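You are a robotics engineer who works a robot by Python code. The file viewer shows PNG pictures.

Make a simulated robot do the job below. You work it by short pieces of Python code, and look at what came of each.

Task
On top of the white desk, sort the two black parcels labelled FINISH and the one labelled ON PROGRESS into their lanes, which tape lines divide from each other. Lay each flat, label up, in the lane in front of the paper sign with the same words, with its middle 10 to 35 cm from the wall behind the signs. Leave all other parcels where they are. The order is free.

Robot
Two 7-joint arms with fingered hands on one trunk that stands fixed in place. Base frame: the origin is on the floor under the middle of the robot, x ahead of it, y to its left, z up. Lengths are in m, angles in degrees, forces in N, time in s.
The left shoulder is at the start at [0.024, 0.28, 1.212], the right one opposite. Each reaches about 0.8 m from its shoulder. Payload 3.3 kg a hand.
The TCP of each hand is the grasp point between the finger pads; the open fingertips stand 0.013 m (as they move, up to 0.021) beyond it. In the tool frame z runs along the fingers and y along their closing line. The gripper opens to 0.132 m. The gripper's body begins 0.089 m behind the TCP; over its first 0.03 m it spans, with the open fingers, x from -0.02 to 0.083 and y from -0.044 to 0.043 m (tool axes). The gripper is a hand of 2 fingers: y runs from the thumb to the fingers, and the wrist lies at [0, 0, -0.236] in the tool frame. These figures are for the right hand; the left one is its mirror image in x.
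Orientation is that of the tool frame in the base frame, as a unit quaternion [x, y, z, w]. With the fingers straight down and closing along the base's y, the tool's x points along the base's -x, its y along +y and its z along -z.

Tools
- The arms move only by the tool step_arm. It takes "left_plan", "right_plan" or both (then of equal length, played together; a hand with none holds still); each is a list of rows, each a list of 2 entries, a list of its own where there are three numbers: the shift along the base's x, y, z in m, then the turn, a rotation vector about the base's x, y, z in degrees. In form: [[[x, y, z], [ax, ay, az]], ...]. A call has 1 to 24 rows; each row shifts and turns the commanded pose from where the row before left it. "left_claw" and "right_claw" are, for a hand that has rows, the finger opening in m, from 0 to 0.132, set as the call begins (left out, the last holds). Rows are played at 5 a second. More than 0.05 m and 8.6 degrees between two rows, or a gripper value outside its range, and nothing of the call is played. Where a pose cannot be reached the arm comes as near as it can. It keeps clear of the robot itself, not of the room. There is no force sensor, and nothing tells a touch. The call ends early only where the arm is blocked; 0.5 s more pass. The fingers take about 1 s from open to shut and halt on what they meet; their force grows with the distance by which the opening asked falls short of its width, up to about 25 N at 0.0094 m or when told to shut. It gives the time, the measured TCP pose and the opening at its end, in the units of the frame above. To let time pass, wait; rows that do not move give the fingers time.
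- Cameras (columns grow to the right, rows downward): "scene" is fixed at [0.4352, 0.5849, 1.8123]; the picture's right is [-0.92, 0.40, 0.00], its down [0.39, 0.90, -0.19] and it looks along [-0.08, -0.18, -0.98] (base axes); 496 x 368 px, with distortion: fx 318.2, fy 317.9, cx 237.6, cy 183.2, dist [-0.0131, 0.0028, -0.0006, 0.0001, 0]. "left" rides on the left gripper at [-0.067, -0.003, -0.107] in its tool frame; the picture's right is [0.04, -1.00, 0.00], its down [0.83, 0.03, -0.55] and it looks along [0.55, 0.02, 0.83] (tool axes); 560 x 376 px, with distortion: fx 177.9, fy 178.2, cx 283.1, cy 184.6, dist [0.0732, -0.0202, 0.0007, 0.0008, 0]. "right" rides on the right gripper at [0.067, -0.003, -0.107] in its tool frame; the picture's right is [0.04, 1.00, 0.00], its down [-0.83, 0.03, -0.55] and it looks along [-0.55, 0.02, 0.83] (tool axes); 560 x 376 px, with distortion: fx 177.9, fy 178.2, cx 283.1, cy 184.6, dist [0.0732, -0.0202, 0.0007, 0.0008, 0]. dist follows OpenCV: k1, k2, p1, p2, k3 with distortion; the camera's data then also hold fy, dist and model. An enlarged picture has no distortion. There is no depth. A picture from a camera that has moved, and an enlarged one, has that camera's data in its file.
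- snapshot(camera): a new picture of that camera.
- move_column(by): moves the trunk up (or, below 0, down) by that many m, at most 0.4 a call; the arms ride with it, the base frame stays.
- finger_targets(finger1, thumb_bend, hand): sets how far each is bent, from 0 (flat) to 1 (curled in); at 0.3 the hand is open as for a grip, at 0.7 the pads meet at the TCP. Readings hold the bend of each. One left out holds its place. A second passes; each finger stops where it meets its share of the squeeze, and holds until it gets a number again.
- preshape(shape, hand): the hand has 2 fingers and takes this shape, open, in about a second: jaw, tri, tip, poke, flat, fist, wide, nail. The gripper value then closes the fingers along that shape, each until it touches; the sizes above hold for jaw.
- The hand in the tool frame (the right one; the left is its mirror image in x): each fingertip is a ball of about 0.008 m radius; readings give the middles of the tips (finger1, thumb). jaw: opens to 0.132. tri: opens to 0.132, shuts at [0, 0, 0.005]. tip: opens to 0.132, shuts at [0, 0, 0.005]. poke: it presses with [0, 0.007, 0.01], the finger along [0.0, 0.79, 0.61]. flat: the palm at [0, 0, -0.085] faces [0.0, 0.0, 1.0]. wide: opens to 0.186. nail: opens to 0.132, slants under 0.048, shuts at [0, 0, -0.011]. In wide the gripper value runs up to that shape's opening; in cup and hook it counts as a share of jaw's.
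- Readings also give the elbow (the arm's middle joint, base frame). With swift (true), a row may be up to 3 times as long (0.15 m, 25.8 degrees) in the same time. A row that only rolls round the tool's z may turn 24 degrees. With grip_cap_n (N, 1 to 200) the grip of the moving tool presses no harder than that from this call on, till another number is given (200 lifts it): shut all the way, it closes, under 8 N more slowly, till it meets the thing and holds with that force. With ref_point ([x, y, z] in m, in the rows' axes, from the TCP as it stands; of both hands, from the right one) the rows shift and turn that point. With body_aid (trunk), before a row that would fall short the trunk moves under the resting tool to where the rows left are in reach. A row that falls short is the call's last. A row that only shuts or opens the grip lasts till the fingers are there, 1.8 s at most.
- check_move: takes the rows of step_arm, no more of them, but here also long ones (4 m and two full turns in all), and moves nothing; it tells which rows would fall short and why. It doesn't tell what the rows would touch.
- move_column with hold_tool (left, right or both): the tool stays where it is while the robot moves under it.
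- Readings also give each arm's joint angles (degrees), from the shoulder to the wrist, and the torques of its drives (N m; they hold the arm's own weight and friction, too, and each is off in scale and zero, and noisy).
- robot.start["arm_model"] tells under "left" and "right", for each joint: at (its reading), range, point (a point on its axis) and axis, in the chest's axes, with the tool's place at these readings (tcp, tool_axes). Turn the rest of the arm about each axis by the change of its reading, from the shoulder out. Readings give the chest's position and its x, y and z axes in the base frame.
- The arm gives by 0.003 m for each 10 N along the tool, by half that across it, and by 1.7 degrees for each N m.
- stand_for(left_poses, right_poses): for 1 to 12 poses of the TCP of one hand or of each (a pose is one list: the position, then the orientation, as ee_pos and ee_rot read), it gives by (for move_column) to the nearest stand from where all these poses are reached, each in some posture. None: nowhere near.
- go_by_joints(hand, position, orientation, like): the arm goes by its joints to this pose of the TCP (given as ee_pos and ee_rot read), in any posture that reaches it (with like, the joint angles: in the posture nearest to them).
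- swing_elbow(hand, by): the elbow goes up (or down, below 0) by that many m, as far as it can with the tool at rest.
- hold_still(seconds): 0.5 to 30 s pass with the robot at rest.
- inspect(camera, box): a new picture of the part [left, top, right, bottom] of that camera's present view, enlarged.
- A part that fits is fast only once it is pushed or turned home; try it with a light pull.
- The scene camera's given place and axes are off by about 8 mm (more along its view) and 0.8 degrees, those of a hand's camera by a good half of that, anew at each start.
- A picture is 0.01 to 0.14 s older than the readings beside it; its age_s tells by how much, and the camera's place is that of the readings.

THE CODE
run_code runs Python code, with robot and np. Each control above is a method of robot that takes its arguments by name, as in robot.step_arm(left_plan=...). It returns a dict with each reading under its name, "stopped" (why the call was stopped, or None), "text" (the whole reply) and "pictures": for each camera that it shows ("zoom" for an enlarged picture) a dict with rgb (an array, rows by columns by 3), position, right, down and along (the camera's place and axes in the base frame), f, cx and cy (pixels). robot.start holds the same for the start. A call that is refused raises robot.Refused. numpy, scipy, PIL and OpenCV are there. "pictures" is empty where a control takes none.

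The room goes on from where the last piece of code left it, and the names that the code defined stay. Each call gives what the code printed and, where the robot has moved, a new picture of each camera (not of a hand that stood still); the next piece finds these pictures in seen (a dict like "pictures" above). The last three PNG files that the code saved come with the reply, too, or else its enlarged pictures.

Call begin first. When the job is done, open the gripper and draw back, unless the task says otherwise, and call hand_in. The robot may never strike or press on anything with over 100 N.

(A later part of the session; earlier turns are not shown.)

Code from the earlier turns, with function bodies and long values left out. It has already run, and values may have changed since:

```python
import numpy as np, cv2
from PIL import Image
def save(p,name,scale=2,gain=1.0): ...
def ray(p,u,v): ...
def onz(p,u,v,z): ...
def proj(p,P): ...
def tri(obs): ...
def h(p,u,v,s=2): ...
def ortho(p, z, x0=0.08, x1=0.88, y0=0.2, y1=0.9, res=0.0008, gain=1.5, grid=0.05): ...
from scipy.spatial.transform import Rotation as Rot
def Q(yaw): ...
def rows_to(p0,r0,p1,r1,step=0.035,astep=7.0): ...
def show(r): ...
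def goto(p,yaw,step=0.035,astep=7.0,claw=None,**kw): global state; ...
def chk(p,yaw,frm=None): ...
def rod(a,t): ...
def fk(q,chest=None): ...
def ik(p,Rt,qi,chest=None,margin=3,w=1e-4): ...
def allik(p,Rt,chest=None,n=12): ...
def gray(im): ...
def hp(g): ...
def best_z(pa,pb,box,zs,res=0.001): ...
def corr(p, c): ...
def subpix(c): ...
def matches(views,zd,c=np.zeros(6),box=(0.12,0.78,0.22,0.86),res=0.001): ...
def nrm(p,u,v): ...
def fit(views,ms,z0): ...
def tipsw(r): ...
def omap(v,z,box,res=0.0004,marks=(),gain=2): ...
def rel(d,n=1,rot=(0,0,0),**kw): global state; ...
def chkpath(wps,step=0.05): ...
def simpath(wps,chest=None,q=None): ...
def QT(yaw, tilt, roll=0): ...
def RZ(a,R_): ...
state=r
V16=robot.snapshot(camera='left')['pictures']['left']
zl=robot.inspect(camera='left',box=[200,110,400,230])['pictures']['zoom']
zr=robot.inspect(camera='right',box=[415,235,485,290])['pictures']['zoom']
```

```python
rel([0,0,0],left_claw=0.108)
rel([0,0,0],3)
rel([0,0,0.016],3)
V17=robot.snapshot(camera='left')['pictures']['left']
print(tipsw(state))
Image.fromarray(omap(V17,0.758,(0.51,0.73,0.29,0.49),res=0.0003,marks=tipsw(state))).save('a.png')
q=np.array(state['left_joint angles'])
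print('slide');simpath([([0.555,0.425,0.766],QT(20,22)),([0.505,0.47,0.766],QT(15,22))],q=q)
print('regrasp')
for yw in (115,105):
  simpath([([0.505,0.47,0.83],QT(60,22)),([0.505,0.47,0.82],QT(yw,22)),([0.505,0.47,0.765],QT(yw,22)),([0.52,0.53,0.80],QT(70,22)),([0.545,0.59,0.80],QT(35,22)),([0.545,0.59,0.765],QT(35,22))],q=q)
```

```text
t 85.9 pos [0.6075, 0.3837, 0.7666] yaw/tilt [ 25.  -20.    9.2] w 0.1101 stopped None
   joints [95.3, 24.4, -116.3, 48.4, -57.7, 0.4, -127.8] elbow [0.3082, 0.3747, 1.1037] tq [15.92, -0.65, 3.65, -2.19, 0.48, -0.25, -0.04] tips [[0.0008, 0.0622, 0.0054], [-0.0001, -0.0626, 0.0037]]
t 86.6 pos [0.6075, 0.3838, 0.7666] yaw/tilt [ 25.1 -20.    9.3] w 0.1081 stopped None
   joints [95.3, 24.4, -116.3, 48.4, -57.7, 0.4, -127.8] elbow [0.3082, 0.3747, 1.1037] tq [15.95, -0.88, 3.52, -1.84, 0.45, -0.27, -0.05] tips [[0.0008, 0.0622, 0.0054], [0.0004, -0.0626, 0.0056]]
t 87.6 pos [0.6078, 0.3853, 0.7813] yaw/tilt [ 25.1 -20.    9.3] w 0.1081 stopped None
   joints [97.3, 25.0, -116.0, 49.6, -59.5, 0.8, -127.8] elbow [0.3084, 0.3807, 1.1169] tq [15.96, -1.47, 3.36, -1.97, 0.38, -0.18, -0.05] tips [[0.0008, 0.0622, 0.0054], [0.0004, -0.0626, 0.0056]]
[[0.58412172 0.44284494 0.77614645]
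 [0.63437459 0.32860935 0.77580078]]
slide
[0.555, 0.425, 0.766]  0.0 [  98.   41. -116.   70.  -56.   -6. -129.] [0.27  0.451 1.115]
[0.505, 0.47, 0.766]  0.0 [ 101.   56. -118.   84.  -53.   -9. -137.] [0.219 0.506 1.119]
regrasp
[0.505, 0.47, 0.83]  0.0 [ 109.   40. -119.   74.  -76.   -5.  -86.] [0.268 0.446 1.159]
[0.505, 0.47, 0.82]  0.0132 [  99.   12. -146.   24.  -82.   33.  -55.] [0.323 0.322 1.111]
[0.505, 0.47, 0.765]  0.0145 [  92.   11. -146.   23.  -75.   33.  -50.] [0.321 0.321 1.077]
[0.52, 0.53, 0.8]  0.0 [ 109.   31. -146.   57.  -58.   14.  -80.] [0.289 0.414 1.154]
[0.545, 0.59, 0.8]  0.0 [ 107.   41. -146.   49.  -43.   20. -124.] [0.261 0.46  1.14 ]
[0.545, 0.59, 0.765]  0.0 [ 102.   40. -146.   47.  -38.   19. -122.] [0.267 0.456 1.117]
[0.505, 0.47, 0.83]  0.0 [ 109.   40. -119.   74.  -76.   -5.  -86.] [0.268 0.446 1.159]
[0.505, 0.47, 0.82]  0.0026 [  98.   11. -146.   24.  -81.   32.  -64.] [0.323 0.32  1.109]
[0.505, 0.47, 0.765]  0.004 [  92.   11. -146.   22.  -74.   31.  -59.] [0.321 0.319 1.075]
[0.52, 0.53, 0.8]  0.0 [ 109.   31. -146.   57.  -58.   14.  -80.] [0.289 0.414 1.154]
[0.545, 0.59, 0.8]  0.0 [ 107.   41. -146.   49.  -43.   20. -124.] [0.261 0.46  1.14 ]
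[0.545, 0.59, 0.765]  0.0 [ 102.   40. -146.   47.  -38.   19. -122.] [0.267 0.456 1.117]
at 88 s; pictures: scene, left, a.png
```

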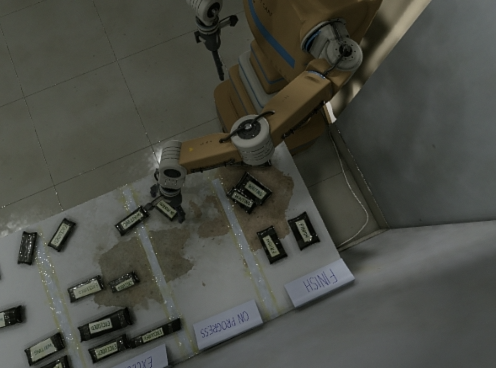

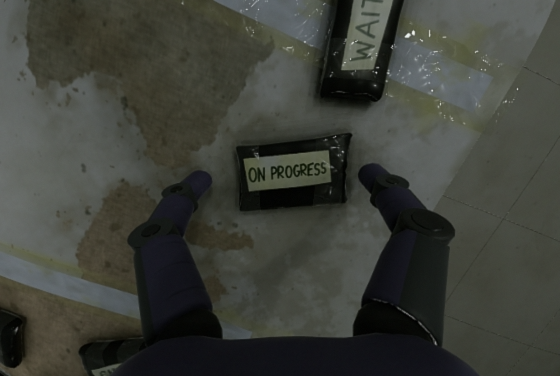

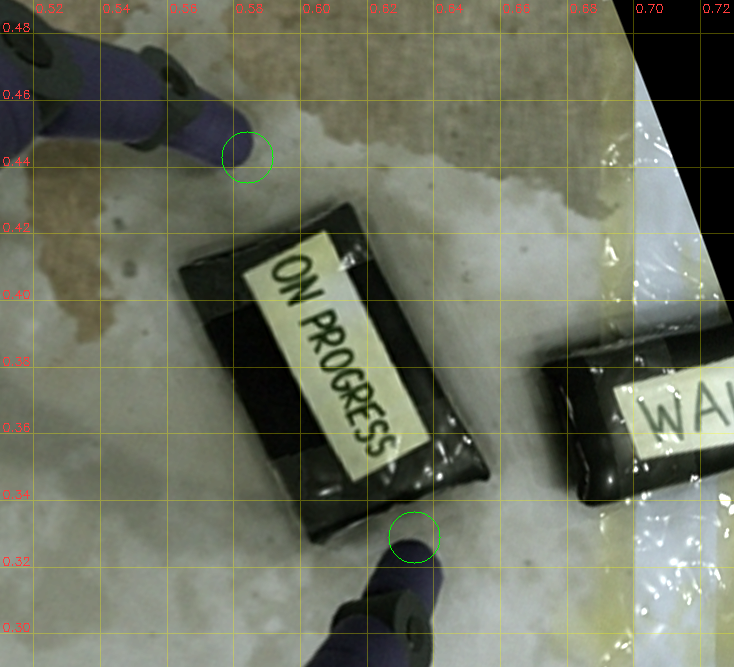

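```python
r=goto([0.6080,0.378,0.779],QT(25,22),step=0.005)
r=goto([0.6080,0.378,0.769],QT(25,22),step=0.005)
rel([0.6080-state['left_ee_pos'][0],0.378-state['left_ee_pos'][1],0.7652-state['left_ee_pos'][2]],2)
print(tipsw(state))
rel([0,0,0],left_claw=0.0,grip_cap_n=3)
rel([0,0,0],4)
print(tipsw(state))
save(robot.snapshot(camera='left')['pictures']['left'],'a.png',2,1.7)
if 0.078<state['left_gripper_width']<0.094:
    rel([-0.028,0.012,0],6,rot=(0,0,6))
    print(tipsw(state))
    save(robot.snapshot(camera='left')['pictures']['left'],'b.png',2,1.7)
```

```text
t 88.4 pos [0.6073, 0.3762, 0.7787] yaw/tilt [ 26.9 -19.7   9.8] w 0.1081 stopped None
   joints [96.7, 23.4, -115.6, 48.4, -60.3, 0.4, -125.6] elbow [0.3085, 0.3725, 1.1117] tq [16.06, -1.39, 3.44, -1.9, 0.36, -0.29, -0.04] tips [[0.0008, 0.0622, 0.0054], [0.0004, -0.0626, 0.0056]]
t 89.1 pos [0.6075, 0.3793, 0.7707] yaw/tilt [ 26.6 -20.2  10. ] w 0.1081 stopped None
   joints [95.7, 23.9, -115.8, 48.8, -58.5, -0.5, -125.9] elbow [0.3093, 0.3771, 1.1053] tq [16.05, -0.36, 3.93, -1.72, 0.5, -0.33, 0.01] tips [[0.0008, 0.0622, 0.0054], [0.0004, -0.0626, 0.0056]]
t 90.0 pos [0.608, 0.3766, 0.7634] yaw/tilt [ 26.5 -20.3   9.8] w 0.108 stopped None
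   joints [94.9, 23.5, -115.8, 48.5, -57.9, -0.8, -125.8] elbow [0.3107, 0.3737, 1.1045] tq [15.34, -0.5, 3.52, -1.28, 0.44, -0.16, -0.05] tips [[0.0008, 0.0622, 0.0054], [-0.0004, -0.0629, 0.0037]]
[[0.58317284 0.43364947 0.75814543]
 [0.63593734 0.32021903 0.7600907 ]]
t 90.7 pos [0.6078, 0.377, 0.7638] yaw/tilt [ 26.6 -20.2  10. ] w 0.0952 stopped None
   joints [94.9, 23.5, -115.9, 48.5, -57.9, -0.8, -125.8] elbow [0.3085, 0.3739, 1.1019] tq [14.96, -1.89, 3.43, -1.66, 0.51, -0.02, 0.02] tips [[0.0003, 0.0546, 0.0048], [0.0002, -0.0578, 0.0041]]
t 91.7 pos [0.6078, 0.3779, 0.765] yaw/tilt [ 26.4 -20.2  10.1] w 0.0884 stopped None
   joints [95.0, 23.4, -116.0, 48.3, -58.1, -0.8, -125.8] elbow [0.3099, 0.371, 1.1039] tq [14.13, -1.09, 3.57, -1.33, 0.63, 0.11, -0.01] tips [[0.0, 0.0502, 0.0049], [-0.0003, -0.0542, 0.0049]]
[[0.58854205 0.42432034 0.76071825]
 [0.63236869 0.32956529 0.76032289]]
t 93.3 pos [0.5792, 0.3885, 0.7644] yaw/tilt [ 32.5 -19.3  11.9] w 0.0867 stopped None
   joints [96.1, 29.7, -113.3, 60.8, -61.6, -7.8, -116.3] elbow [0.2983, 0.3999, 1.1108] tq [13.63, -1.21, 3.54, -1.45, -0.01, 0.05, -0.03] tips [[0.0003, 0.0502, 0.0052], [0.0005, -0.0558, 0.0045]]
[[0.55520711 0.43262286 0.75943162]
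 [0.60861263 0.34105911 0.76011057]]
at 93 s; pictures: scene, left, a.png, b.png
```

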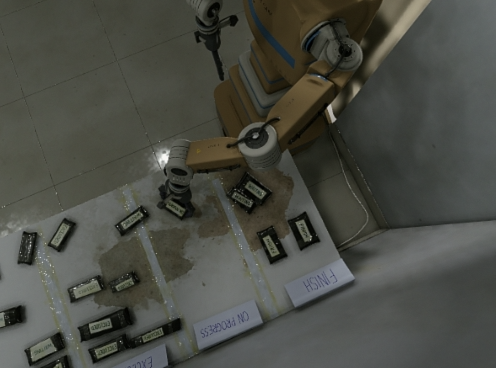

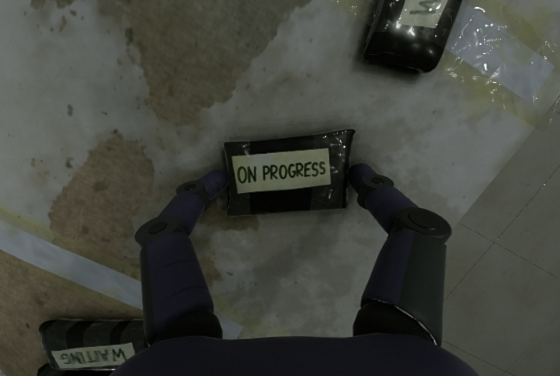

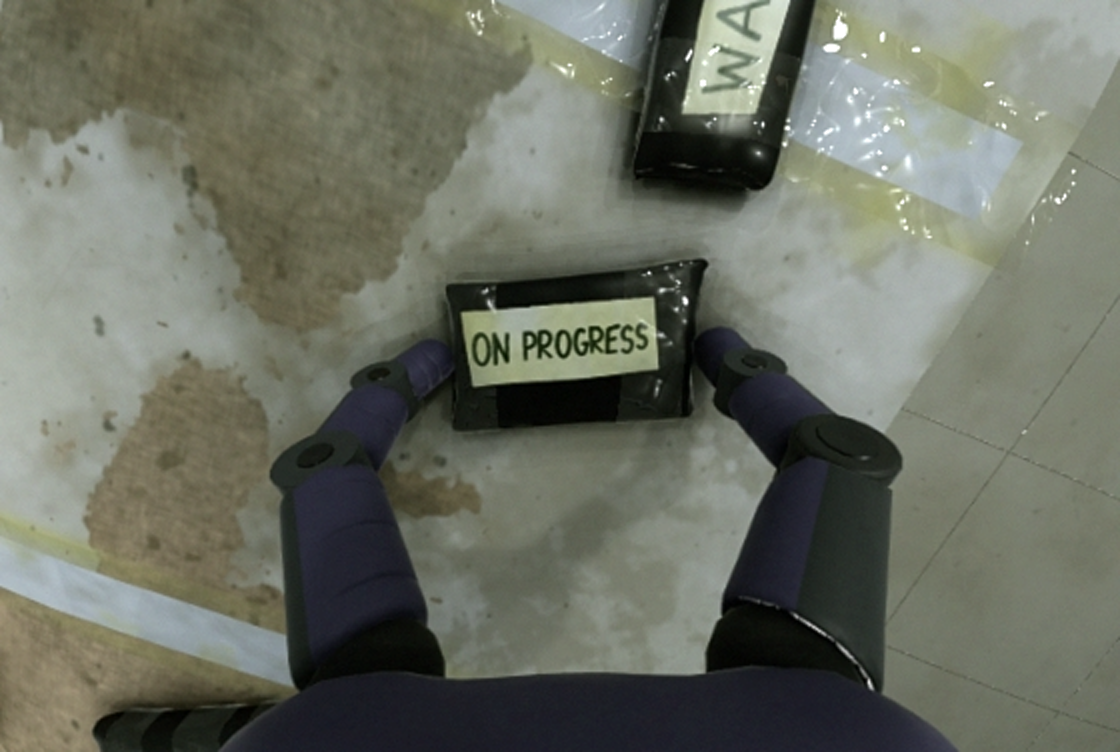

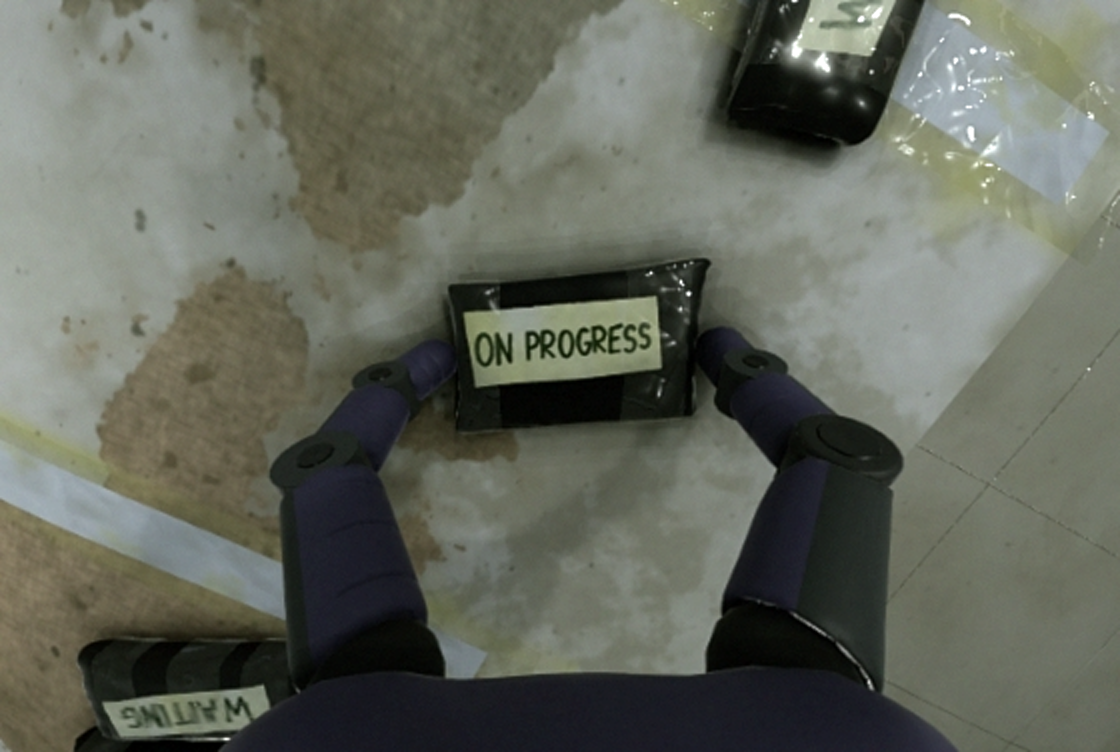

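```python
Va=robot.snapshot(camera='left')['pictures']['left']
gC=dict(state)
rel([0,0,0.006],3)
r=robot.hold_still(seconds=1.5);state=r;show(r)
Vb=robot.snapshot(camera='left')['pictures']['left']
def labelbox(v,roi=(215,360,120,230)):
    im=v['rgb'][roi[2]:roi[3],roi[0]:roi[1]].astype(float)
    m=((im[...,1]-im[...,2]>12)&(im[...,1]>70)).astype(np.uint8)
    m=cv2.morphologyEx(m,cv2.MORPH_CLOSE,np.ones((5,5)))
    n,lab,st,ce=cv2.connectedComponentsWithStats(m);k=1+st[1:,4].argmax()
    return st[k],ce[k].round(1)
print(labelbox(Va),labelbox(Vb))
a=np.vstack([v['rgb'][110:240,170:400] for v in (Va,Vb)])
save({'rgb':a},'a.png',4,2.0)
```

```text
t 94.4 pos [0.5791, 0.3899, 0.7693] yaw/tilt [ 32.8 -19.1  12.1] w 0.0787 stopped None
   joints [96.8, 29.9, -113.1, 61.1, -62.3, -7.5, -116.4] elbow [0.2984, 0.4046, 1.1126] tq [14.91, -0.68, 4.13, -1.22, 0.23, -0.21, -0.02] tips [[0.0, 0.0457, 0.0053], [0.0, -0.0506, 0.0052]]
t 95.9 pos [0.5791, 0.39, 0.7698] yaw/tilt [ 32.8 -19.1  12.1] w 0.0757 stopped None
   joints [96.8, 29.9, -113.1, 61.1, -62.4, -7.5, -116.4] elbow [0.2984, 0.4046, 1.1126] tq [14.09, -1.01, 3.79, -1.12, 0.19, -0.1, -0.02] tips [[0.0006, 0.0448, 0.006], [0.0, -0.0484, 0.0048]]
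(array([  17,   28,   98,   45, 3230], dtype=int32), array([68.5, 50.7])) (array([  19,   29,   94,   42, 2759], dtype=int32), array([69.8, 50.1]))
at 96 s; pictures: scene, left, a.png
```

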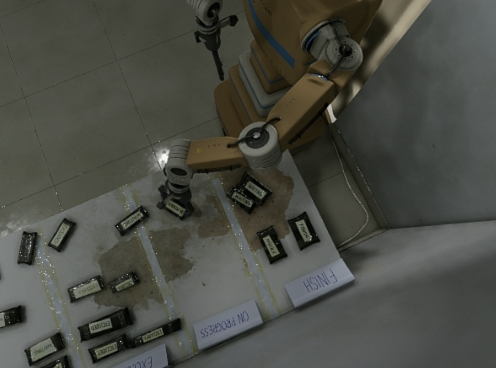

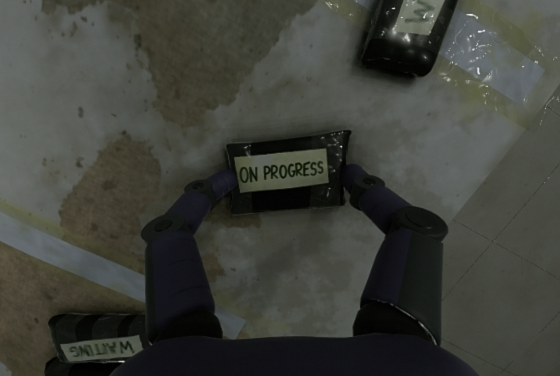

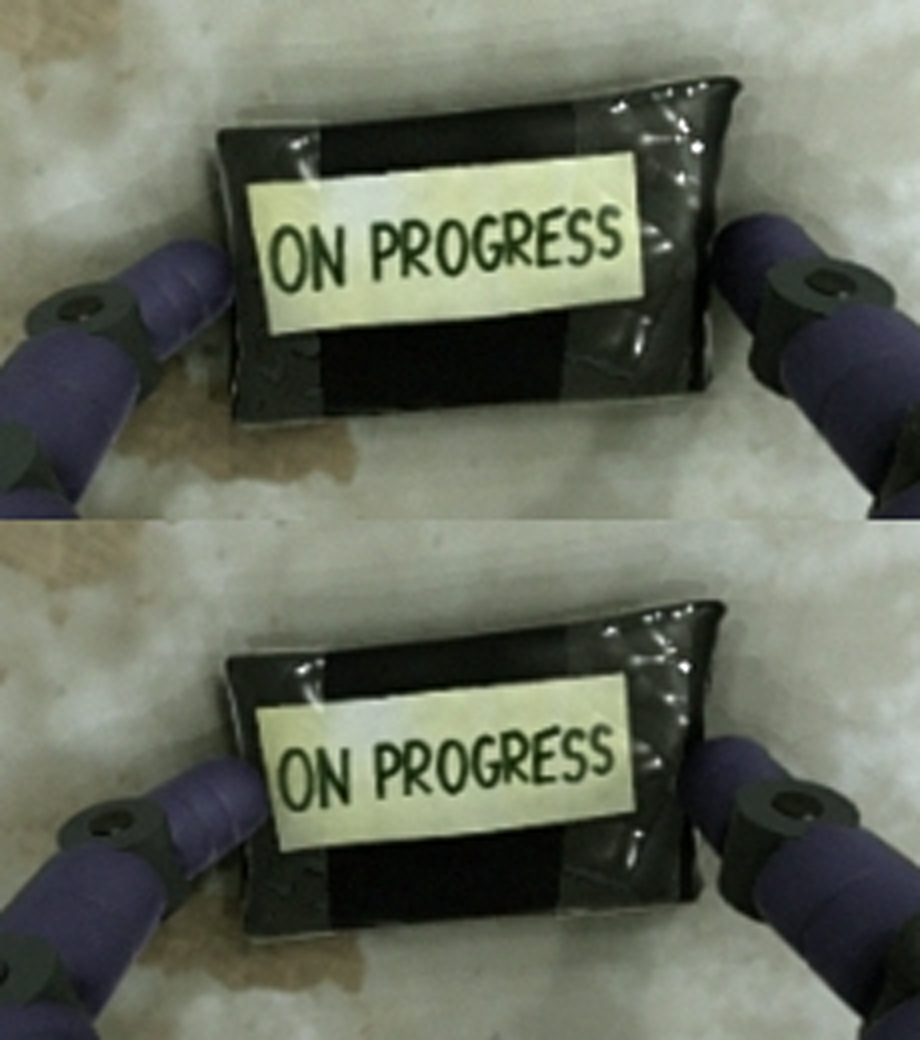

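```python
rel([0,0,0],left_claw=0.104)
rel([0,0,0],2)
rel([0,0,-0.0055],2)
print(tipsw(state))
rel([0,0,0],left_claw=0.0,grip_cap_n=3)
rel([0,0,0],4)
print(tipsw(state))
if 0.082<state['left_gripper_width']<0.094:
    rel([-0.047,0.016,0],10,rot=(0,0,14))
    print(tipsw(state))
    V18=robot.snapshot(camera='left')['pictures']['left']
    Image.fromarray(omap(V18,0.758,(0.40,0.66,0.30,0.52),res=0.0003,marks=tipsw(state))).save('a.png')
```

```text
t 97.2 pos [0.5791, 0.3899, 0.7689] yaw/tilt [ 32.7 -19.2  12. ] w 0.107 stopped None
   joints [96.7, 29.9, -113.2, 61.1, -62.3, -7.5, -116.4] elbow [0.2984, 0.4046, 1.1126] tq [15.36, -0.86, 4.35, -1.37, 0.38, -0.3, -0.03] tips [[0.0001, 0.0611, 0.0053], [0.0006, -0.0609, 0.0051]]
t 97.6 pos [0.5792, 0.39, 0.7689] yaw/tilt [ 32.7 -19.2  12. ] w 0.1071 stopped None
   joints [96.7, 29.9, -113.2, 61.1, -62.3, -7.5, -116.4] elbow [0.2984, 0.4046, 1.1126] tq [15.01, -0.85, 4.25, -1.53, 0.35, -0.33, -0.05] tips [[0.0001, 0.0611, 0.0053], [0.0006, -0.0609, 0.0051]]
t 98.4 pos [0.5791, 0.3892, 0.7639] yaw/tilt [ 32.7 -19.2  12. ] w 0.1071 stopped None
   joints [96.0, 29.7, -113.3, 60.6, -61.6, -7.7, -116.4] elbow [0.2972, 0.4024, 1.1081] tq [14.54, -1.22, 4.15, -1.52, 0.27, -0.28, 0.03] tips [[0.0001, 0.0611, 0.0053], [0.0006, -0.0609, 0.0051]]
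[[0.5496289  0.44276313 0.75902613]
 [0.61133153 0.33751553 0.75889761]]
t 99.5 pos [0.5789, 0.3892, 0.7639] yaw/tilt [ 32.8 -19.2  12. ] w 0.0895 stopped None
   joints [96.0, 29.6, -113.3, 60.5, -61.7, -7.7, -116.5] elbow [0.2988, 0.4027, 1.1075] tq [14.58, -0.51, 4.48, -0.91, 0.51, -0.19, -0.05] tips [[-0.0004, 0.0518, 0.0054], [0.0, -0.0542, 0.0051]]
t 100.4 pos [0.5789, 0.3892, 0.7639] yaw/tilt [ 32.8 -19.2  12. ] w 0.0862 stopped None
   joints [96.0, 29.6, -113.3, 60.5, -61.7, -7.7, -116.5] elbow [0.2973, 0.4008, 1.1089] tq [14.54, -0.88, 4.33, -1.09, 0.38, -0.16, -0.03] tips [[0.0001, 0.0511, 0.0049], [0.0, -0.0542, 0.0051]]
[[0.5543086  0.43403233 0.75936628]
 [0.60828136 0.34361643 0.75915407]]
t 102.9 pos [0.5319, 0.4062, 0.7649] yaw/tilt [ 47.  -15.7  16.3] w 0.0856 stopped None
   joints [96.2, 35.1, -110.1, 73.3, -70.3, -15.1, -96.7] elbow [0.2867, 0.4271, 1.1085] tq [13.32, -0.6, 4.12, -0.44, -0.11, -0.15, -0.02] tips [[-0.0003, 0.0496, 0.0049], [0.0, -0.0542, 0.0051]]
[[0.49851659 0.44295738 0.76057529]
 [0.57142401 0.36907338 0.76009198]]
at 103 s; pictures: scene, left, a.png
```

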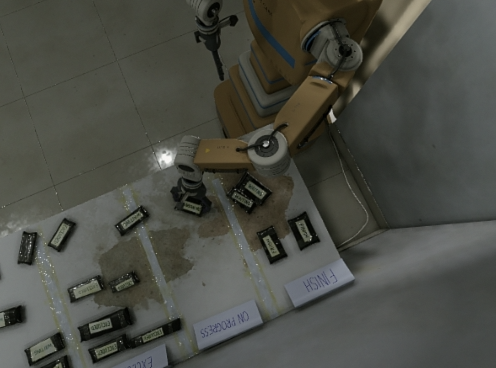

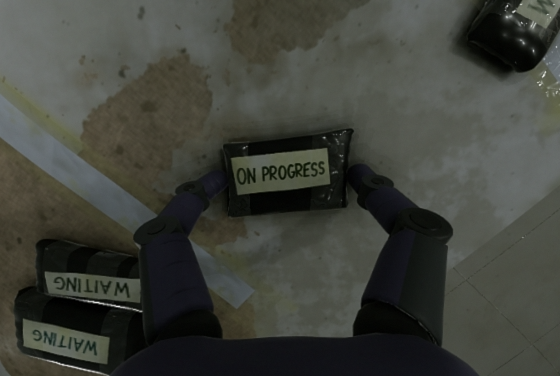

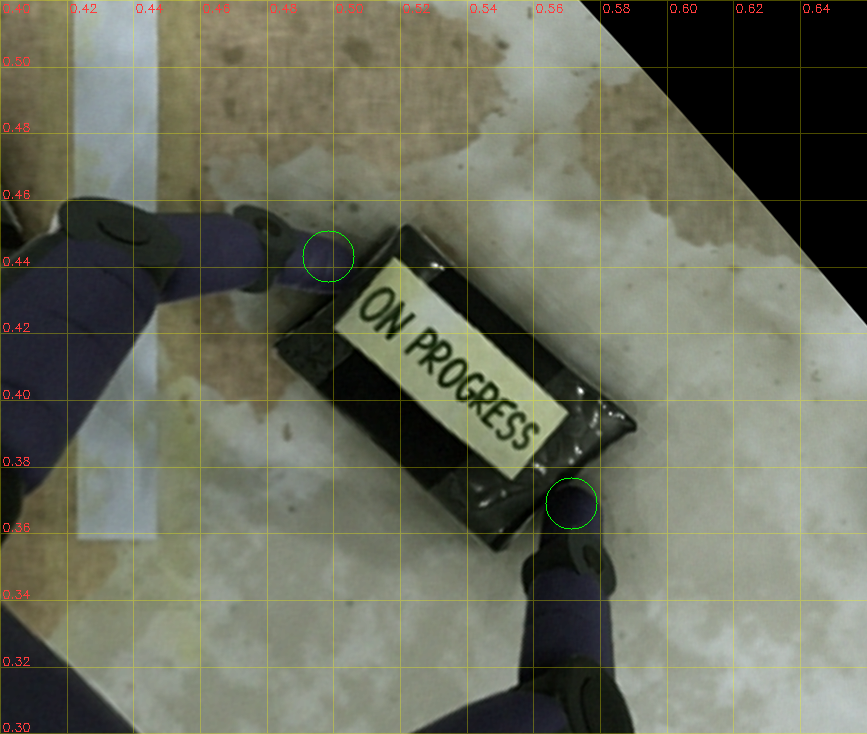

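```python
rel([0,0,0],left_claw=0.106)
rel([0,0,0],2)
rel([0,0,0.06],4)
for tl in (-18,-22):
    wp=[([0.50,0.40,0.83],QT(90,0)),([0.535,0.404,0.83],QT(138,tl)),([0.537,0.403,0.764],QT(138,tl)),([0.537,0.403,0.785],QT(138,tl)),([0.535,0.50,0.785],QT(180,tl)),([0.54,0.58,0.785],QT(205,tl)),([0.54,0.58,0.764],QT(205,tl))]
    try: print(chkpath(wp,0.08))
    except robot.Refused as ex: print(ex)
    simpath(wp)
```

```text
t 104.2 pos [0.5323, 0.4062, 0.765] yaw/tilt [ 47.  -15.7  16.3] w 0.1024 stopped None
   joints [96.2, 35.0, -110.1, 73.1, -70.4, -15.0, -96.7] elbow [0.2849, 0.4242, 1.1097] tq [14.61, -0.83, 4.71, -0.79, 0.14, -0.34, -0.02] tips [[-0.001, 0.0609, 0.0049], [-0.0005, -0.0623, 0.0047]]
t 104.7 pos [0.5323, 0.4062, 0.765] yaw/tilt [ 47.  -15.7  16.3] w 0.1024 stopped None
   joints [96.2, 35.0, -110.1, 73.1, -70.4, -15.0, -96.7] elbow [0.2849, 0.4242, 1.1097] tq [14.18, -0.91, 4.83, -0.95, 0.15, -0.36, -0.03] tips [[-0.001, 0.0609, 0.0049], [-0.0005, -0.0623, 0.0047]]
t 106.0 pos [0.5313, 0.4056, 0.8251] yaw/tilt [ 47.  -15.7  16.3] w 0.1024 stopped None
   joints [107.3, 35.3, -113.6, 77.6, -75.7, -8.4, -93.7] elbow [0.2806, 0.4274, 1.1523] tq [13.6, -2.14, 4.66, -1.52, 0.1, -0.27, -0.06] tips [[-0.001, 0.0609, 0.0049], [-0.0005, -0.0623, 0.0047]]
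every row is in reach
left fingertips at the last pose, as now bent (base frame): [[0.568, 0.526, 0.759], [0.516, 0.637, 0.759]]
[0.5, 0.4, 0.83]  0.0 [ 106.   30. -115.   49.  -83.   20.  -72.] [0.295 0.403 1.146]
[0.535, 0.404, 0.83]  0.0 [ 99.  44. -96.  55. -75.  13. -28.] [0.261 0.462 1.119]
[0.537, 0.403, 0.764]  0.0 [ 90.  43. -96.  53. -66.  13. -30.] [0.265 0.457 1.084]
[0.537, 0.403, 0.785]  0.0 [ 93.  43. -96.  54. -69.  13. -29.] [0.264 0.459 1.095]
[0.535, 0.5, 0.785]  0.0 [ 90.  50. -90.  54. -69.  -1.   3.] [0.241 0.485 1.089]
[0.54, 0.58, 0.785]  0.0 [  93.   39. -107.   23.  -65.   12.   14.] [0.276 0.442 1.091]
[0.54, 0.58, 0.764]  0.0 [  90.   38. -109.   21.  -62.   14.   15.] [0.279 0.436 1.077]
every row is in reach
left fingertips at the last pose, as now bent (base frame): [[0.569, 0.526, 0.759], [0.517, 0.637, 0.759]]
[0.5, 0.4, 0.83]  0.0 [ 106.   30. -115.   49.  -83.   20.  -72.] [0.295 0.403 1.146]
[0.535, 0.404, 0.83]  0.0 [ 97.  49. -94.  61. -71.  13. -27.] [0.246 0.48  1.113]
[0.537, 0.403, 0.764]  0.0 [ 89.  47. -95.  58. -62.  12. -28.] [0.25  0.475 1.079]
[0.537, 0.403, 0.785]  0.0 [ 91.  48. -94.  60. -65.  13. -28.] [0.249 0.477 1.09 ]
[0.535, 0.5, 0.785]  0.0 [ 88.  55. -89.  63. -64.  -4.   7.] [0.221 0.503 1.084]
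[0.54, 0.58, 0.785]  0.0 [ 89.  50. -91.  42. -64.  -5.  16.] [0.243 0.483 1.085]
[0.54, 0.58, 0.764]  0.0 [ 86.  49. -91.  40. -61.  -5.  16.] [0.245 0.48  1.074]
at 106 s; pictures: scene, left
```

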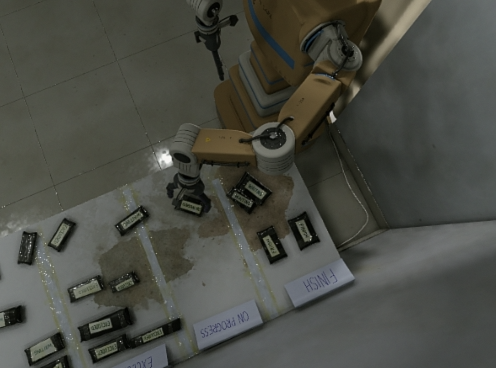

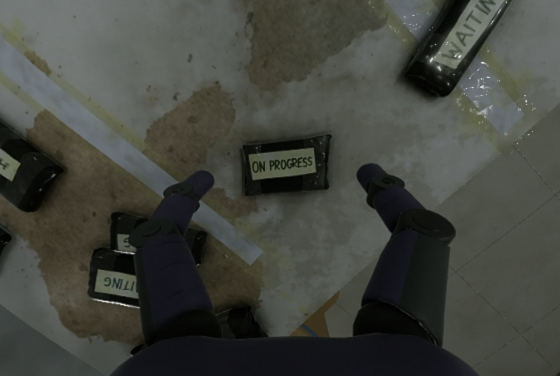

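```python
r=goto([0.50,0.40,0.83],QT(90,0),step=0.02,astep=6)
r=goto([0.535,0.404,0.82],QT(138,-20),step=0.02,astep=6,claw=0.08)
r=goto([0.537,0.403,0.783],QT(138,-20),step=0.012,astep=6)
V19=robot.snapshot(camera='left')['pictures']['left']
print(tipsw(state))
Image.fromarray(omap(V19,0.758,(0.44,0.64,0.31,0.50),res=0.0003,marks=tipsw(state))).save('a.png')
zl=robot.inspect(camera='left',box=[190,100,380,240])['pictures']['zoom'];save(zl,'b.png',2,2.2)
```

```text
t 108.2 pos [0.5011, 0.4006, 0.83] yaw/tilt [90.2  0.2 -0.3] w 0.1024 stopped None
   joints [108.7, 30.7, -121.4, 54.0, -78.3, 24.4, -67.6] elbow [0.2884, 0.4082, 1.1596] tq [14.45, -2.39, 3.33, -2.02, -0.03, 0.0, -0.08] tips [[-0.001, 0.0609, 0.0049], [-0.0005, -0.0623, 0.0047]]
t 110.3 pos [0.5357, 0.4038, 0.8196] yaw/tilt [136.3 -14.7 -13.5] w 0.0798 stopped None
   joints [98.8, 47.2, -98.9, 61.6, -69.2, 14.1, -24.6] elbow [0.2501, 0.4728, 1.1195] tq [13.22, -1.69, 5.05, -0.69, 0.55, 0.14, -0.08] tips [[-0.0001, 0.0479, 0.0048], [-0.0003, -0.0487, 0.0049]]
t 111.6 pos [0.5374, 0.4041, 0.7822] yaw/tilt [135.9 -14.9 -13.8] w 0.0798 stopped None
   joints [93.9, 47.0, -100.5, 61.1, -62.9, 13.9, -24.7] elbow [0.2523, 0.4754, 1.1035] tq [13.28, -0.45, 5.13, -0.4, 0.64, -0.02, 0.0] tips [[-0.0001, 0.0479, 0.0048], [-0.0003, -0.0487, 0.0049]]
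[[0.50635442 0.36760512 0.77753574]
 [0.57120094 0.43920491 0.77762489]]
at 112 s; pictures: scene, left, a.png, b.png
```

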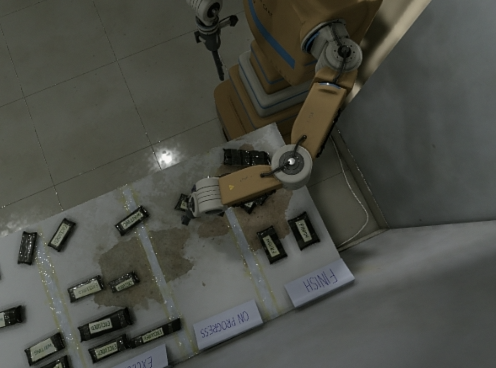

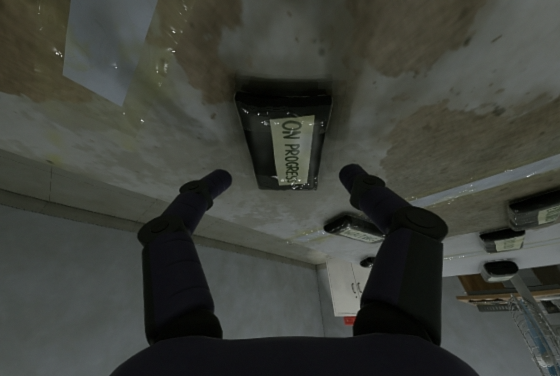

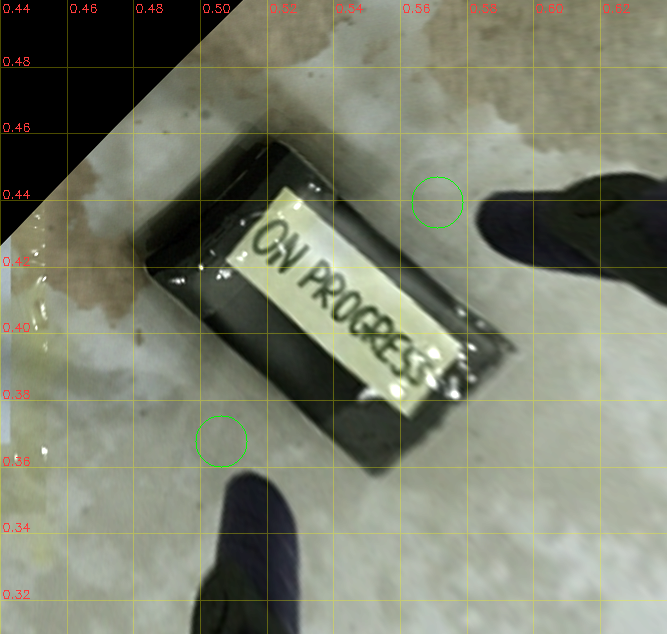

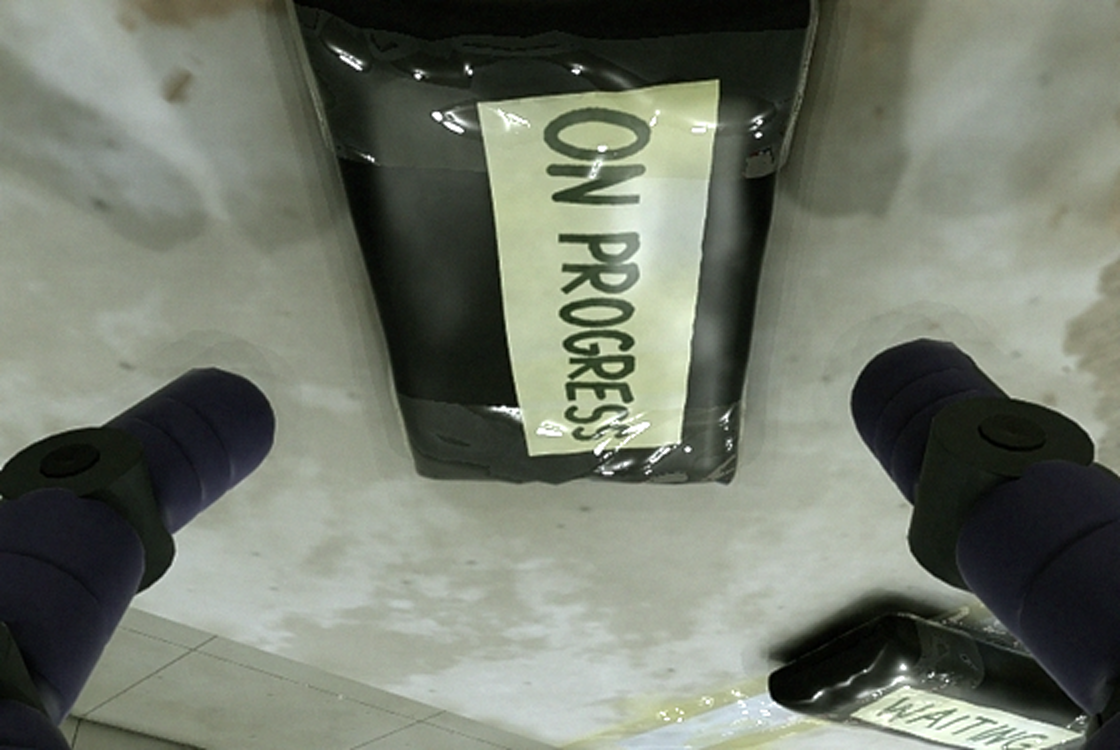

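```python
r=goto([0.5388,0.4048,0.770],QT(138,-20),step=0.005,claw=0.07)
rel([0.5388-state['left_ee_pos'][0],0.4048-state['left_ee_pos'][1],0.7635-state['left_ee_pos'][2]],3)
print(tipsw(state))
rel([0,0,0],left_claw=0.0,grip_cap_n=5)
rel([0,0,0],5)
print(tipsw(state))
Va=robot.snapshot(camera='left')['pictures']['left'];gC=dict(state)
rel([0,0,0.007],3)
rel([0,0,0],4)
Vb=robot.snapshot(camera='left')['pictures']['left']
a=np.vstack([v['rgb'][70:220,170:400] for v in (Va,Vb)])
save({'rgb':a},'a.png',3,2.2)
```

```text
t 112.6 pos [0.5377, 0.4036, 0.7709] yaw/tilt [136.6 -14.5 -13.6] w 0.069 stopped None
   joints [92.3, 45.8, -100.8, 58.8, -61.8, 14.2, -25.0] elbow [0.256, 0.4678, 1.0947] tq [13.73, -0.07, 4.77, -0.36, 0.56, -0.01, -0.04] tips [[-0.0003, 0.0427, 0.0056], [-0.0004, -0.0429, 0.0045]]
t 113.5 pos [0.5383, 0.4055, 0.7648] yaw/tilt [136.6 -14.5 -13.6] w 0.0691 stopped None
   joints [91.5, 45.2, -101.1, 57.4, -61.0, 14.7, -25.7] elbow [0.2586, 0.4672, 1.0916] tq [11.77, -1.39, 3.81, -0.62, 0.56, 0.09, -0.07] tips [[-0.0003, 0.0427, 0.0056], [-0.0004, -0.0429, 0.0045]]
[[0.51111115 0.37250775 0.75960217]
 [0.56765954 0.43677617 0.76025703]]
t 114.2 pos [0.5395, 0.4052, 0.766] yaw/tilt [136.5 -14.6 -13.7] w 0.0592 stopped None
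   joints [91.5, 45.3, -101.1, 57.4, -60.9, 14.7, -25.8] elbow [0.2569, 0.4695, 1.0916] tq [11.1, -0.06, 3.44, -0.16, 0.02, -0.08, -0.01] tips [[0.0008, 0.038, 0.0054], [-0.0003, -0.0382, 0.0051]]
t 115.3 pos [0.5395, 0.4047, 0.7659] yaw/tilt [136.6 -14.6 -13.7] w 0.053 stopped None
   joints [91.5, 45.2, -101.1, 57.4, -60.9, 14.6, -25.7] elbow [0.2581, 0.4652, 1.0939] tq [11.28, -0.86, 3.39, -0.45, 0.04, -0.06, -0.03] tips [[0.0003, 0.0352, 0.005], [0.0, -0.0341, 0.0051]]
[[0.51757977 0.37706759 0.76141855]
 [0.56344847 0.42901438 0.76099066]]
t 116.2 pos [0.5385, 0.4058, 0.7694] yaw/tilt [136.7 -14.7 -13.4] w 0.0525 stopped None
   joints [92.1, 45.4, -100.9, 57.8, -61.6, 14.5, -25.5] elbow [0.257, 0.4672, 1.0976] tq [14.1, -0.49, 4.61, -0.7, 0.51, 0.08, -0.05] tips [[0.0006, 0.0342, 0.004], [0.0, -0.0341, 0.0051]]
t 117.1 pos [0.5384, 0.4058, 0.7692] yaw/tilt [136.7 -14.7 -13.5] w 0.0525 stopped None
   joints [92.1, 45.3, -101.0, 57.8, -61.6, 14.6, -25.5] elbow [0.257, 0.4672, 1.0976] tq [13.78, -0.75, 4.68, -0.59, 0.56, 0.06, -0.03] tips [[0.0006, 0.0342, 0.004], [0.0, -0.0341, 0.0051]]
at 117 s; pictures: scene, left, a.png
```

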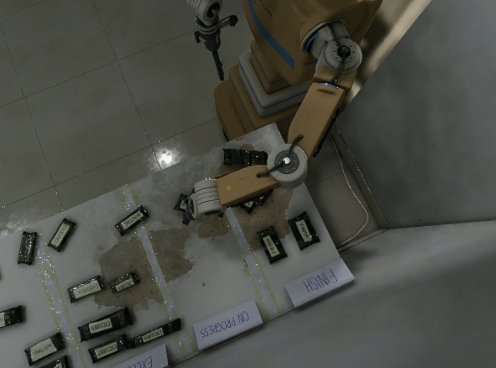

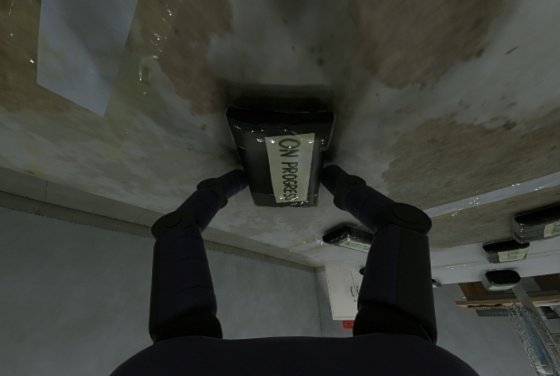

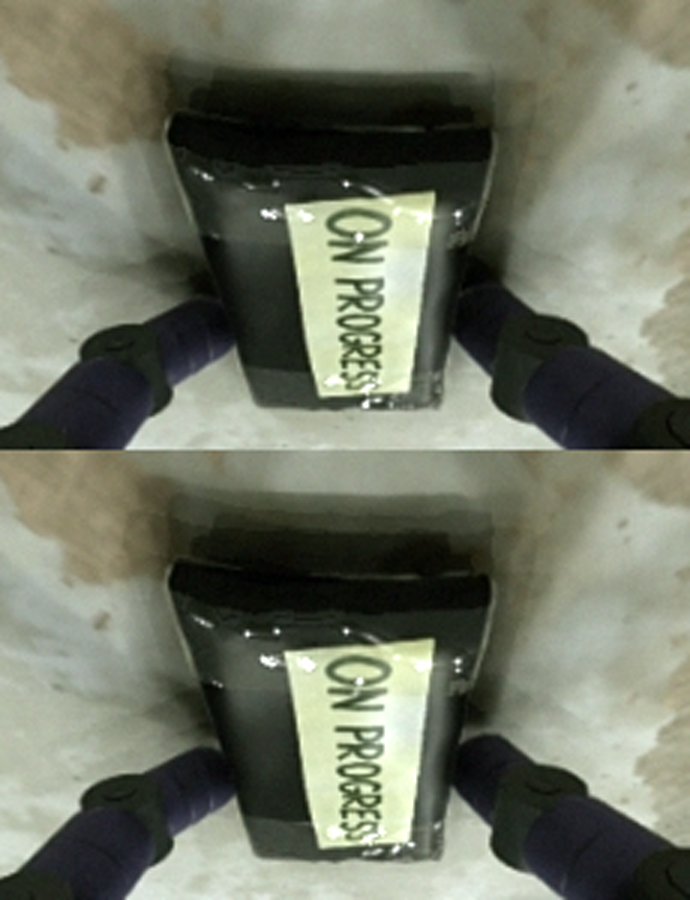

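```python
RC=Rot.from_quat(state['left_ee_rot'])
rel([0,0,0.009],3)
wp=[([0.538,0.50,0.778],RZ(40,RC)),([0.548,0.59,0.778],RZ(68,RC)),([0.548,0.59,0.7655],RZ(68,RC))]
t=chkpath(wp);print(t)
if 'every row' in t and state['left_gripper_width']>0.05:
    r=goto(*wp[0],step=0.012,astep=4)
Vc=robot.snapshot(camera='left')['pictures']['left']
a=np.vstack([v['rgb'][70:220,170:400] for v in (Vb,Vc)])
save({'rgb':a},'a.png',3,2.2)
```

```text
t 118.0 pos [0.5389, 0.4044, 0.7779] yaw/tilt [136.7 -14.7 -13.5] w 0.0525 stopped None
   joints [93.3, 45.6, -100.8, 58.3, -62.9, 14.6, -25.4] elbow [0.2551, 0.4671, 1.1] tq [14.31, -0.76, 4.85, -0.82, 0.53, 0.13, -0.09] tips [[0.0006, 0.0342, 0.004], [0.0, -0.0341, 0.0051]]
every row is in reach
left fingertips at the last pose, as now bent (base frame): [[0.565, 0.561, 0.762], [0.535, 0.622, 0.762]]
t 120.8 pos [0.5373, 0.5007, 0.779] yaw/tilt [178.  -20.   -0.8] w 0.0525 stopped None
   joints [89.9, 53.0, -93.3, 59.3, -63.6, -0.5, 4.7] elbow [0.231, 0.4987, 1.0923] tq [12.67, -0.61, 4.62, -0.33, 0.7, -0.01, -0.07] tips [[0.0006, 0.0342, 0.004], [0.0, -0.0341, 0.0051]]
at 121 s; pictures: scene, left, a.png
```

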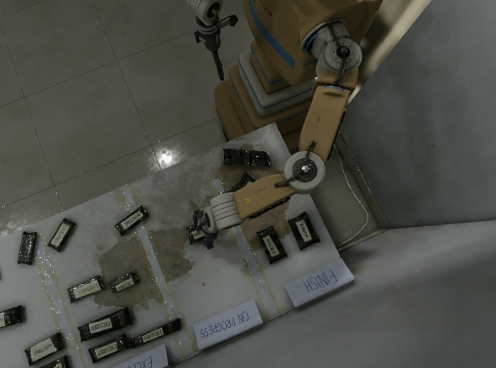

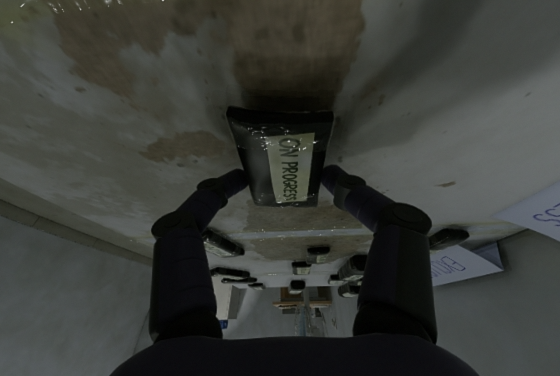

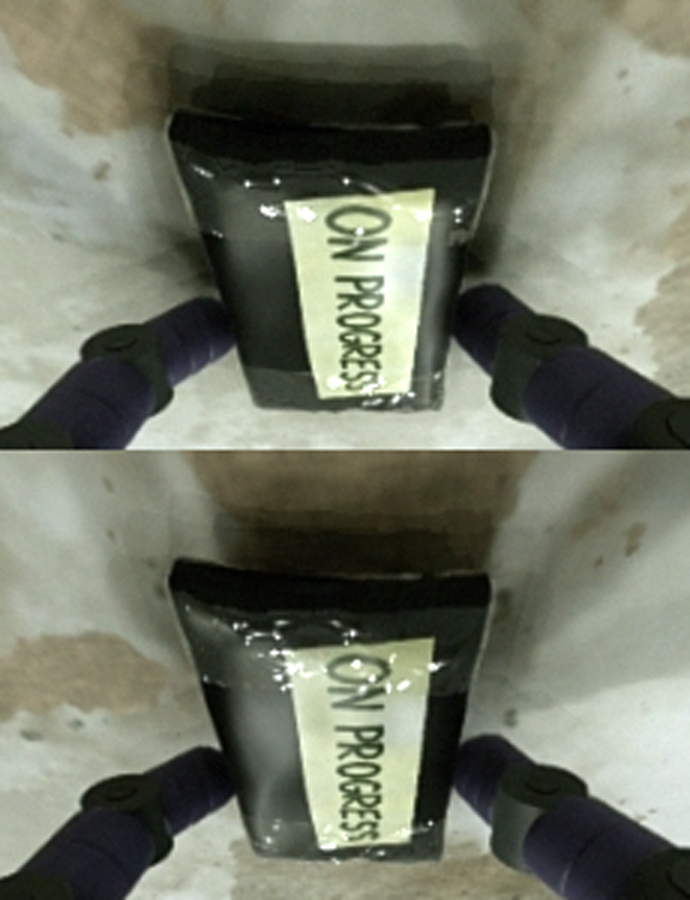

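```python
r=goto([0.543,0.585,0.778],RZ(70,RC),step=0.012,astep=4)
r=goto([0.543,0.585,0.769],RZ(70,RC),step=0.004,astep=4)
rel([0,0,0.7655-state['left_ee_pos'][2]],2)
print(tipsw(state))
Vd=robot.snapshot(camera='left')['pictures']['left']
a=np.vstack([v['rgb'][70:220,170:400] for v in (Vb,Vd)])
save({'rgb':a},'a.png',3,2.2)
```

```text
t 123.5 pos [0.5439, 0.5829, 0.7779] yaw/tilt [-149.9  -17.6    9.8] w 0.0525 stopped None
   joints [89.5, 43.8, -93.9, 31.0, -64.9, -1.6, 16.5] elbow [0.2635, 0.4618, 1.089] tq [13.95, -0.14, 2.77, -0.85, 0.61, -0.02, -0.09] tips [[0.0006, 0.0342, 0.004], [0.0, -0.0341, 0.0051]]
t 124.5 pos [0.5424, 0.5865, 0.7697] yaw/tilt [-150.1  -17.2    9.2] w 0.0525 stopped None
   joints [88.5, 42.0, -94.9, 26.1, -63.9, 1.4, 14.4] elbow [0.2664, 0.4547, 1.0857] tq [13.66, 0.25, 2.63, -0.26, 0.66, -0.21, -0.01] tips [[0.0006, 0.0342, 0.004], [0.0, -0.0341, 0.0051]]
t 125.2 pos [0.5425, 0.5861, 0.7646] yaw/tilt [-150.1  -17.2    9.2] w 0.0524 stopped None
   joints [87.9, 41.6, -95.0, 25.5, -63.3, 1.6, 14.3] elbow [0.2699, 0.4516, 1.0799] tq [13.16, -0.5, 2.26, -0.59, 0.42, 0.01, -0.05] tips [[0.0006, 0.0342, 0.004], [0.0, -0.0341, 0.0051]]
[[0.56048566 0.5569208  0.76126978]
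 [0.52774283 0.61684906 0.75954617]]
at 125 s; pictures: scene, left, a.png
```

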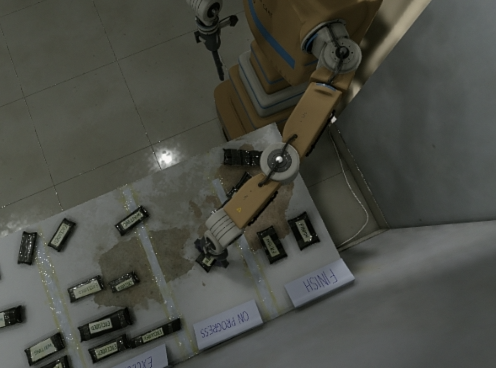

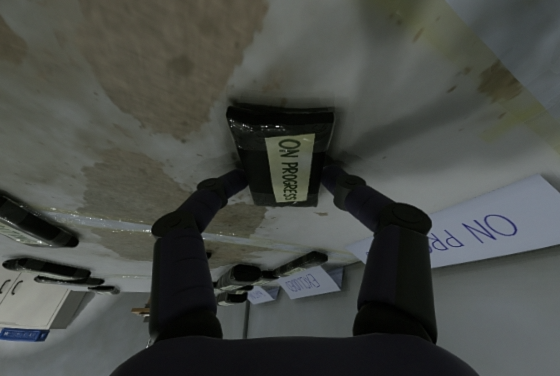

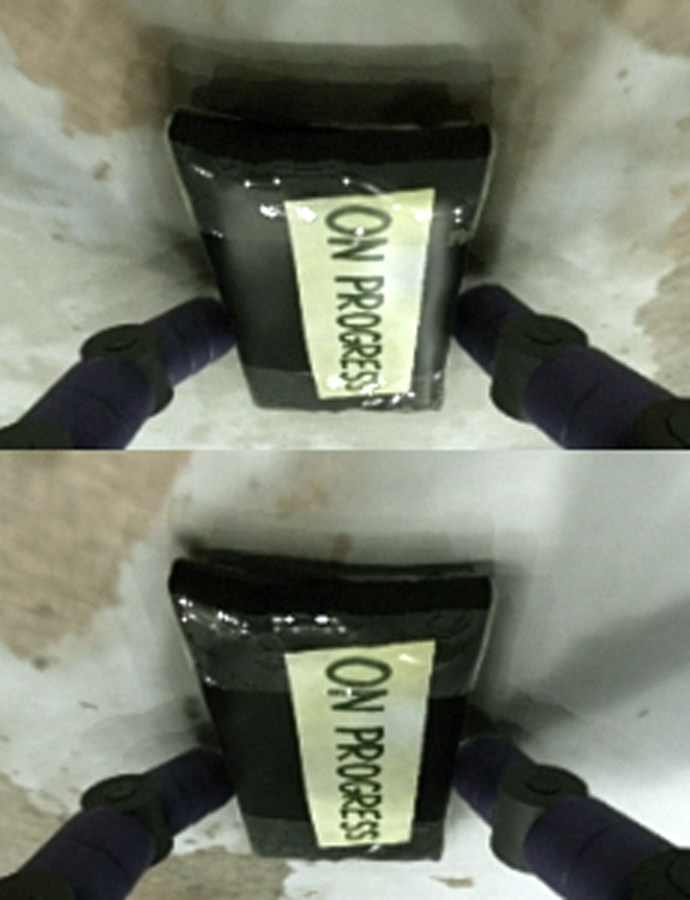

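```python
rel([0,0,0.001],left_claw=0.085)
rel([0,0,0],3)
print(tipsw(state))
Rn=Rot.from_quat(state['left_ee_rot'])
r=goto([0.532,0.58,0.83],Rn,step=0.015)
wp=[([0.46,0.48,0.85],QT(150,-12))]
t=chkpath(wp);print(t)
if 'every row' in t:
    r=goto(*wp[0],step=0.025,astep=6,claw=0.132)
    r=robot.move_column(by=0.1);state=r;show(r)
    wp=[([0.44,0.33,0.97],Q(70))]
    t=chkpath(wp);print(t)
    if 'every row' in t: r=goto(*wp[0],step=0.025,astep=6)
```

```text
t 125.8 pos [0.5429, 0.586, 0.7647] yaw/tilt [-150.2  -17.2    9. ] w 0.0562 stopped None
   joints [87.9, 41.2, -95.4, 24.8, -63.3, 2.1, 14.1] elbow [0.2692, 0.4502, 1.082] tq [14.02, -0.12, 1.98, -1.04, 0.51, -0.03, -0.06] tips [[0.0001, 0.0361, 0.0053], [-0.0004, -0.0366, 0.0051]]
t 126.5 pos [0.5429, 0.5862, 0.7645] yaw/tilt [-150.1  -17.2    9.2] w 0.0858 stopped None
   joints [87.9, 41.2, -95.3, 24.8, -63.3, 2.1, 14.1] elbow [0.2692, 0.4502, 1.082] tq [14.05, 0.66, 2.42, -0.91, 0.59, -0.13, -0.04] tips [[0.0001, 0.0503, 0.0051], [0.0001, -0.0523, 0.004]]
[[0.56847375 0.54281146 0.76008098]
 [0.5192221  0.63282341 0.76038724]]
t 128.5 pos [0.5308, 0.5805, 0.8319] yaw/tilt [-150.2  -16.9    9.3] w 0.0861 stopped None
   joints [96.4, 48.6, -90.7, 40.0, -74.3, -6.4, 18.9] elbow [0.2465, 0.4839, 1.1151] tq [13.61, -1.63, 3.5, -0.21, 0.57, -0.07, -0.09] tips [[0.0001, 0.0503, 0.0051], [-0.0003, -0.0509, 0.0042]]
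every row is in reach
left fingertips at the last pose, as now bent (base frame): [[0.437, 0.436, 0.844], [0.487, 0.524, 0.845]]
t 131.7 pos [0.4598, 0.481, 0.849] yaw/tilt [149.4 -10.8  -6.3] w 0.1312 stopped None
   joints [115.5, 59.2, -115.7, 77.2, -73.6, 14.7, -11.1] elbow [0.1945, 0.5155, 1.1563] tq [10.63, -4.62, 5.3, -1.18, 0.35, -0.02, -0.05] tips [[-0.0004, 0.074, 0.0064], [0.0001, -0.0754, 0.0045]]
t 133.5 pos [0.4619, 0.4798, 0.949] yaw/tilt [149.5 -10.7  -6.3] w 0.1312 stopped None
   joints [100.0, 58.3, -92.8, 69.9, -83.9, 6.3, -17.7] elbow [0.198, 0.5128, 1.2293] tq [12.02, -1.74, 5.51, -0.03, 0.28, -0.09, 0.01] tips [[-0.0004, 0.074, 0.0064], [0.0001, -0.0754, 0.0045]]
every row is in reach
left fingertips at the last pose, as now bent (base frame): [[0.37, 0.355, 0.964], [0.51, 0.304, 0.966]]
t 136.8 pos [0.4371, 0.3284, 0.971] yaw/tilt [70.   0.1  0.1] w 0.1312 stopped None
   joints [119.4, 34.6, -122.6, 88.7, -75.1, 22.9, -59.4] elbow [0.2572, 0.4281, 1.312] tq [13.06, -2.15, 5.11, -1.88, 0.15, -0.11, -0.01] tips [[-0.0004, 0.074, 0.0064], [0.0001, -0.0754, 0.0045]]
at 137 s; pictures: scene, right, left
```

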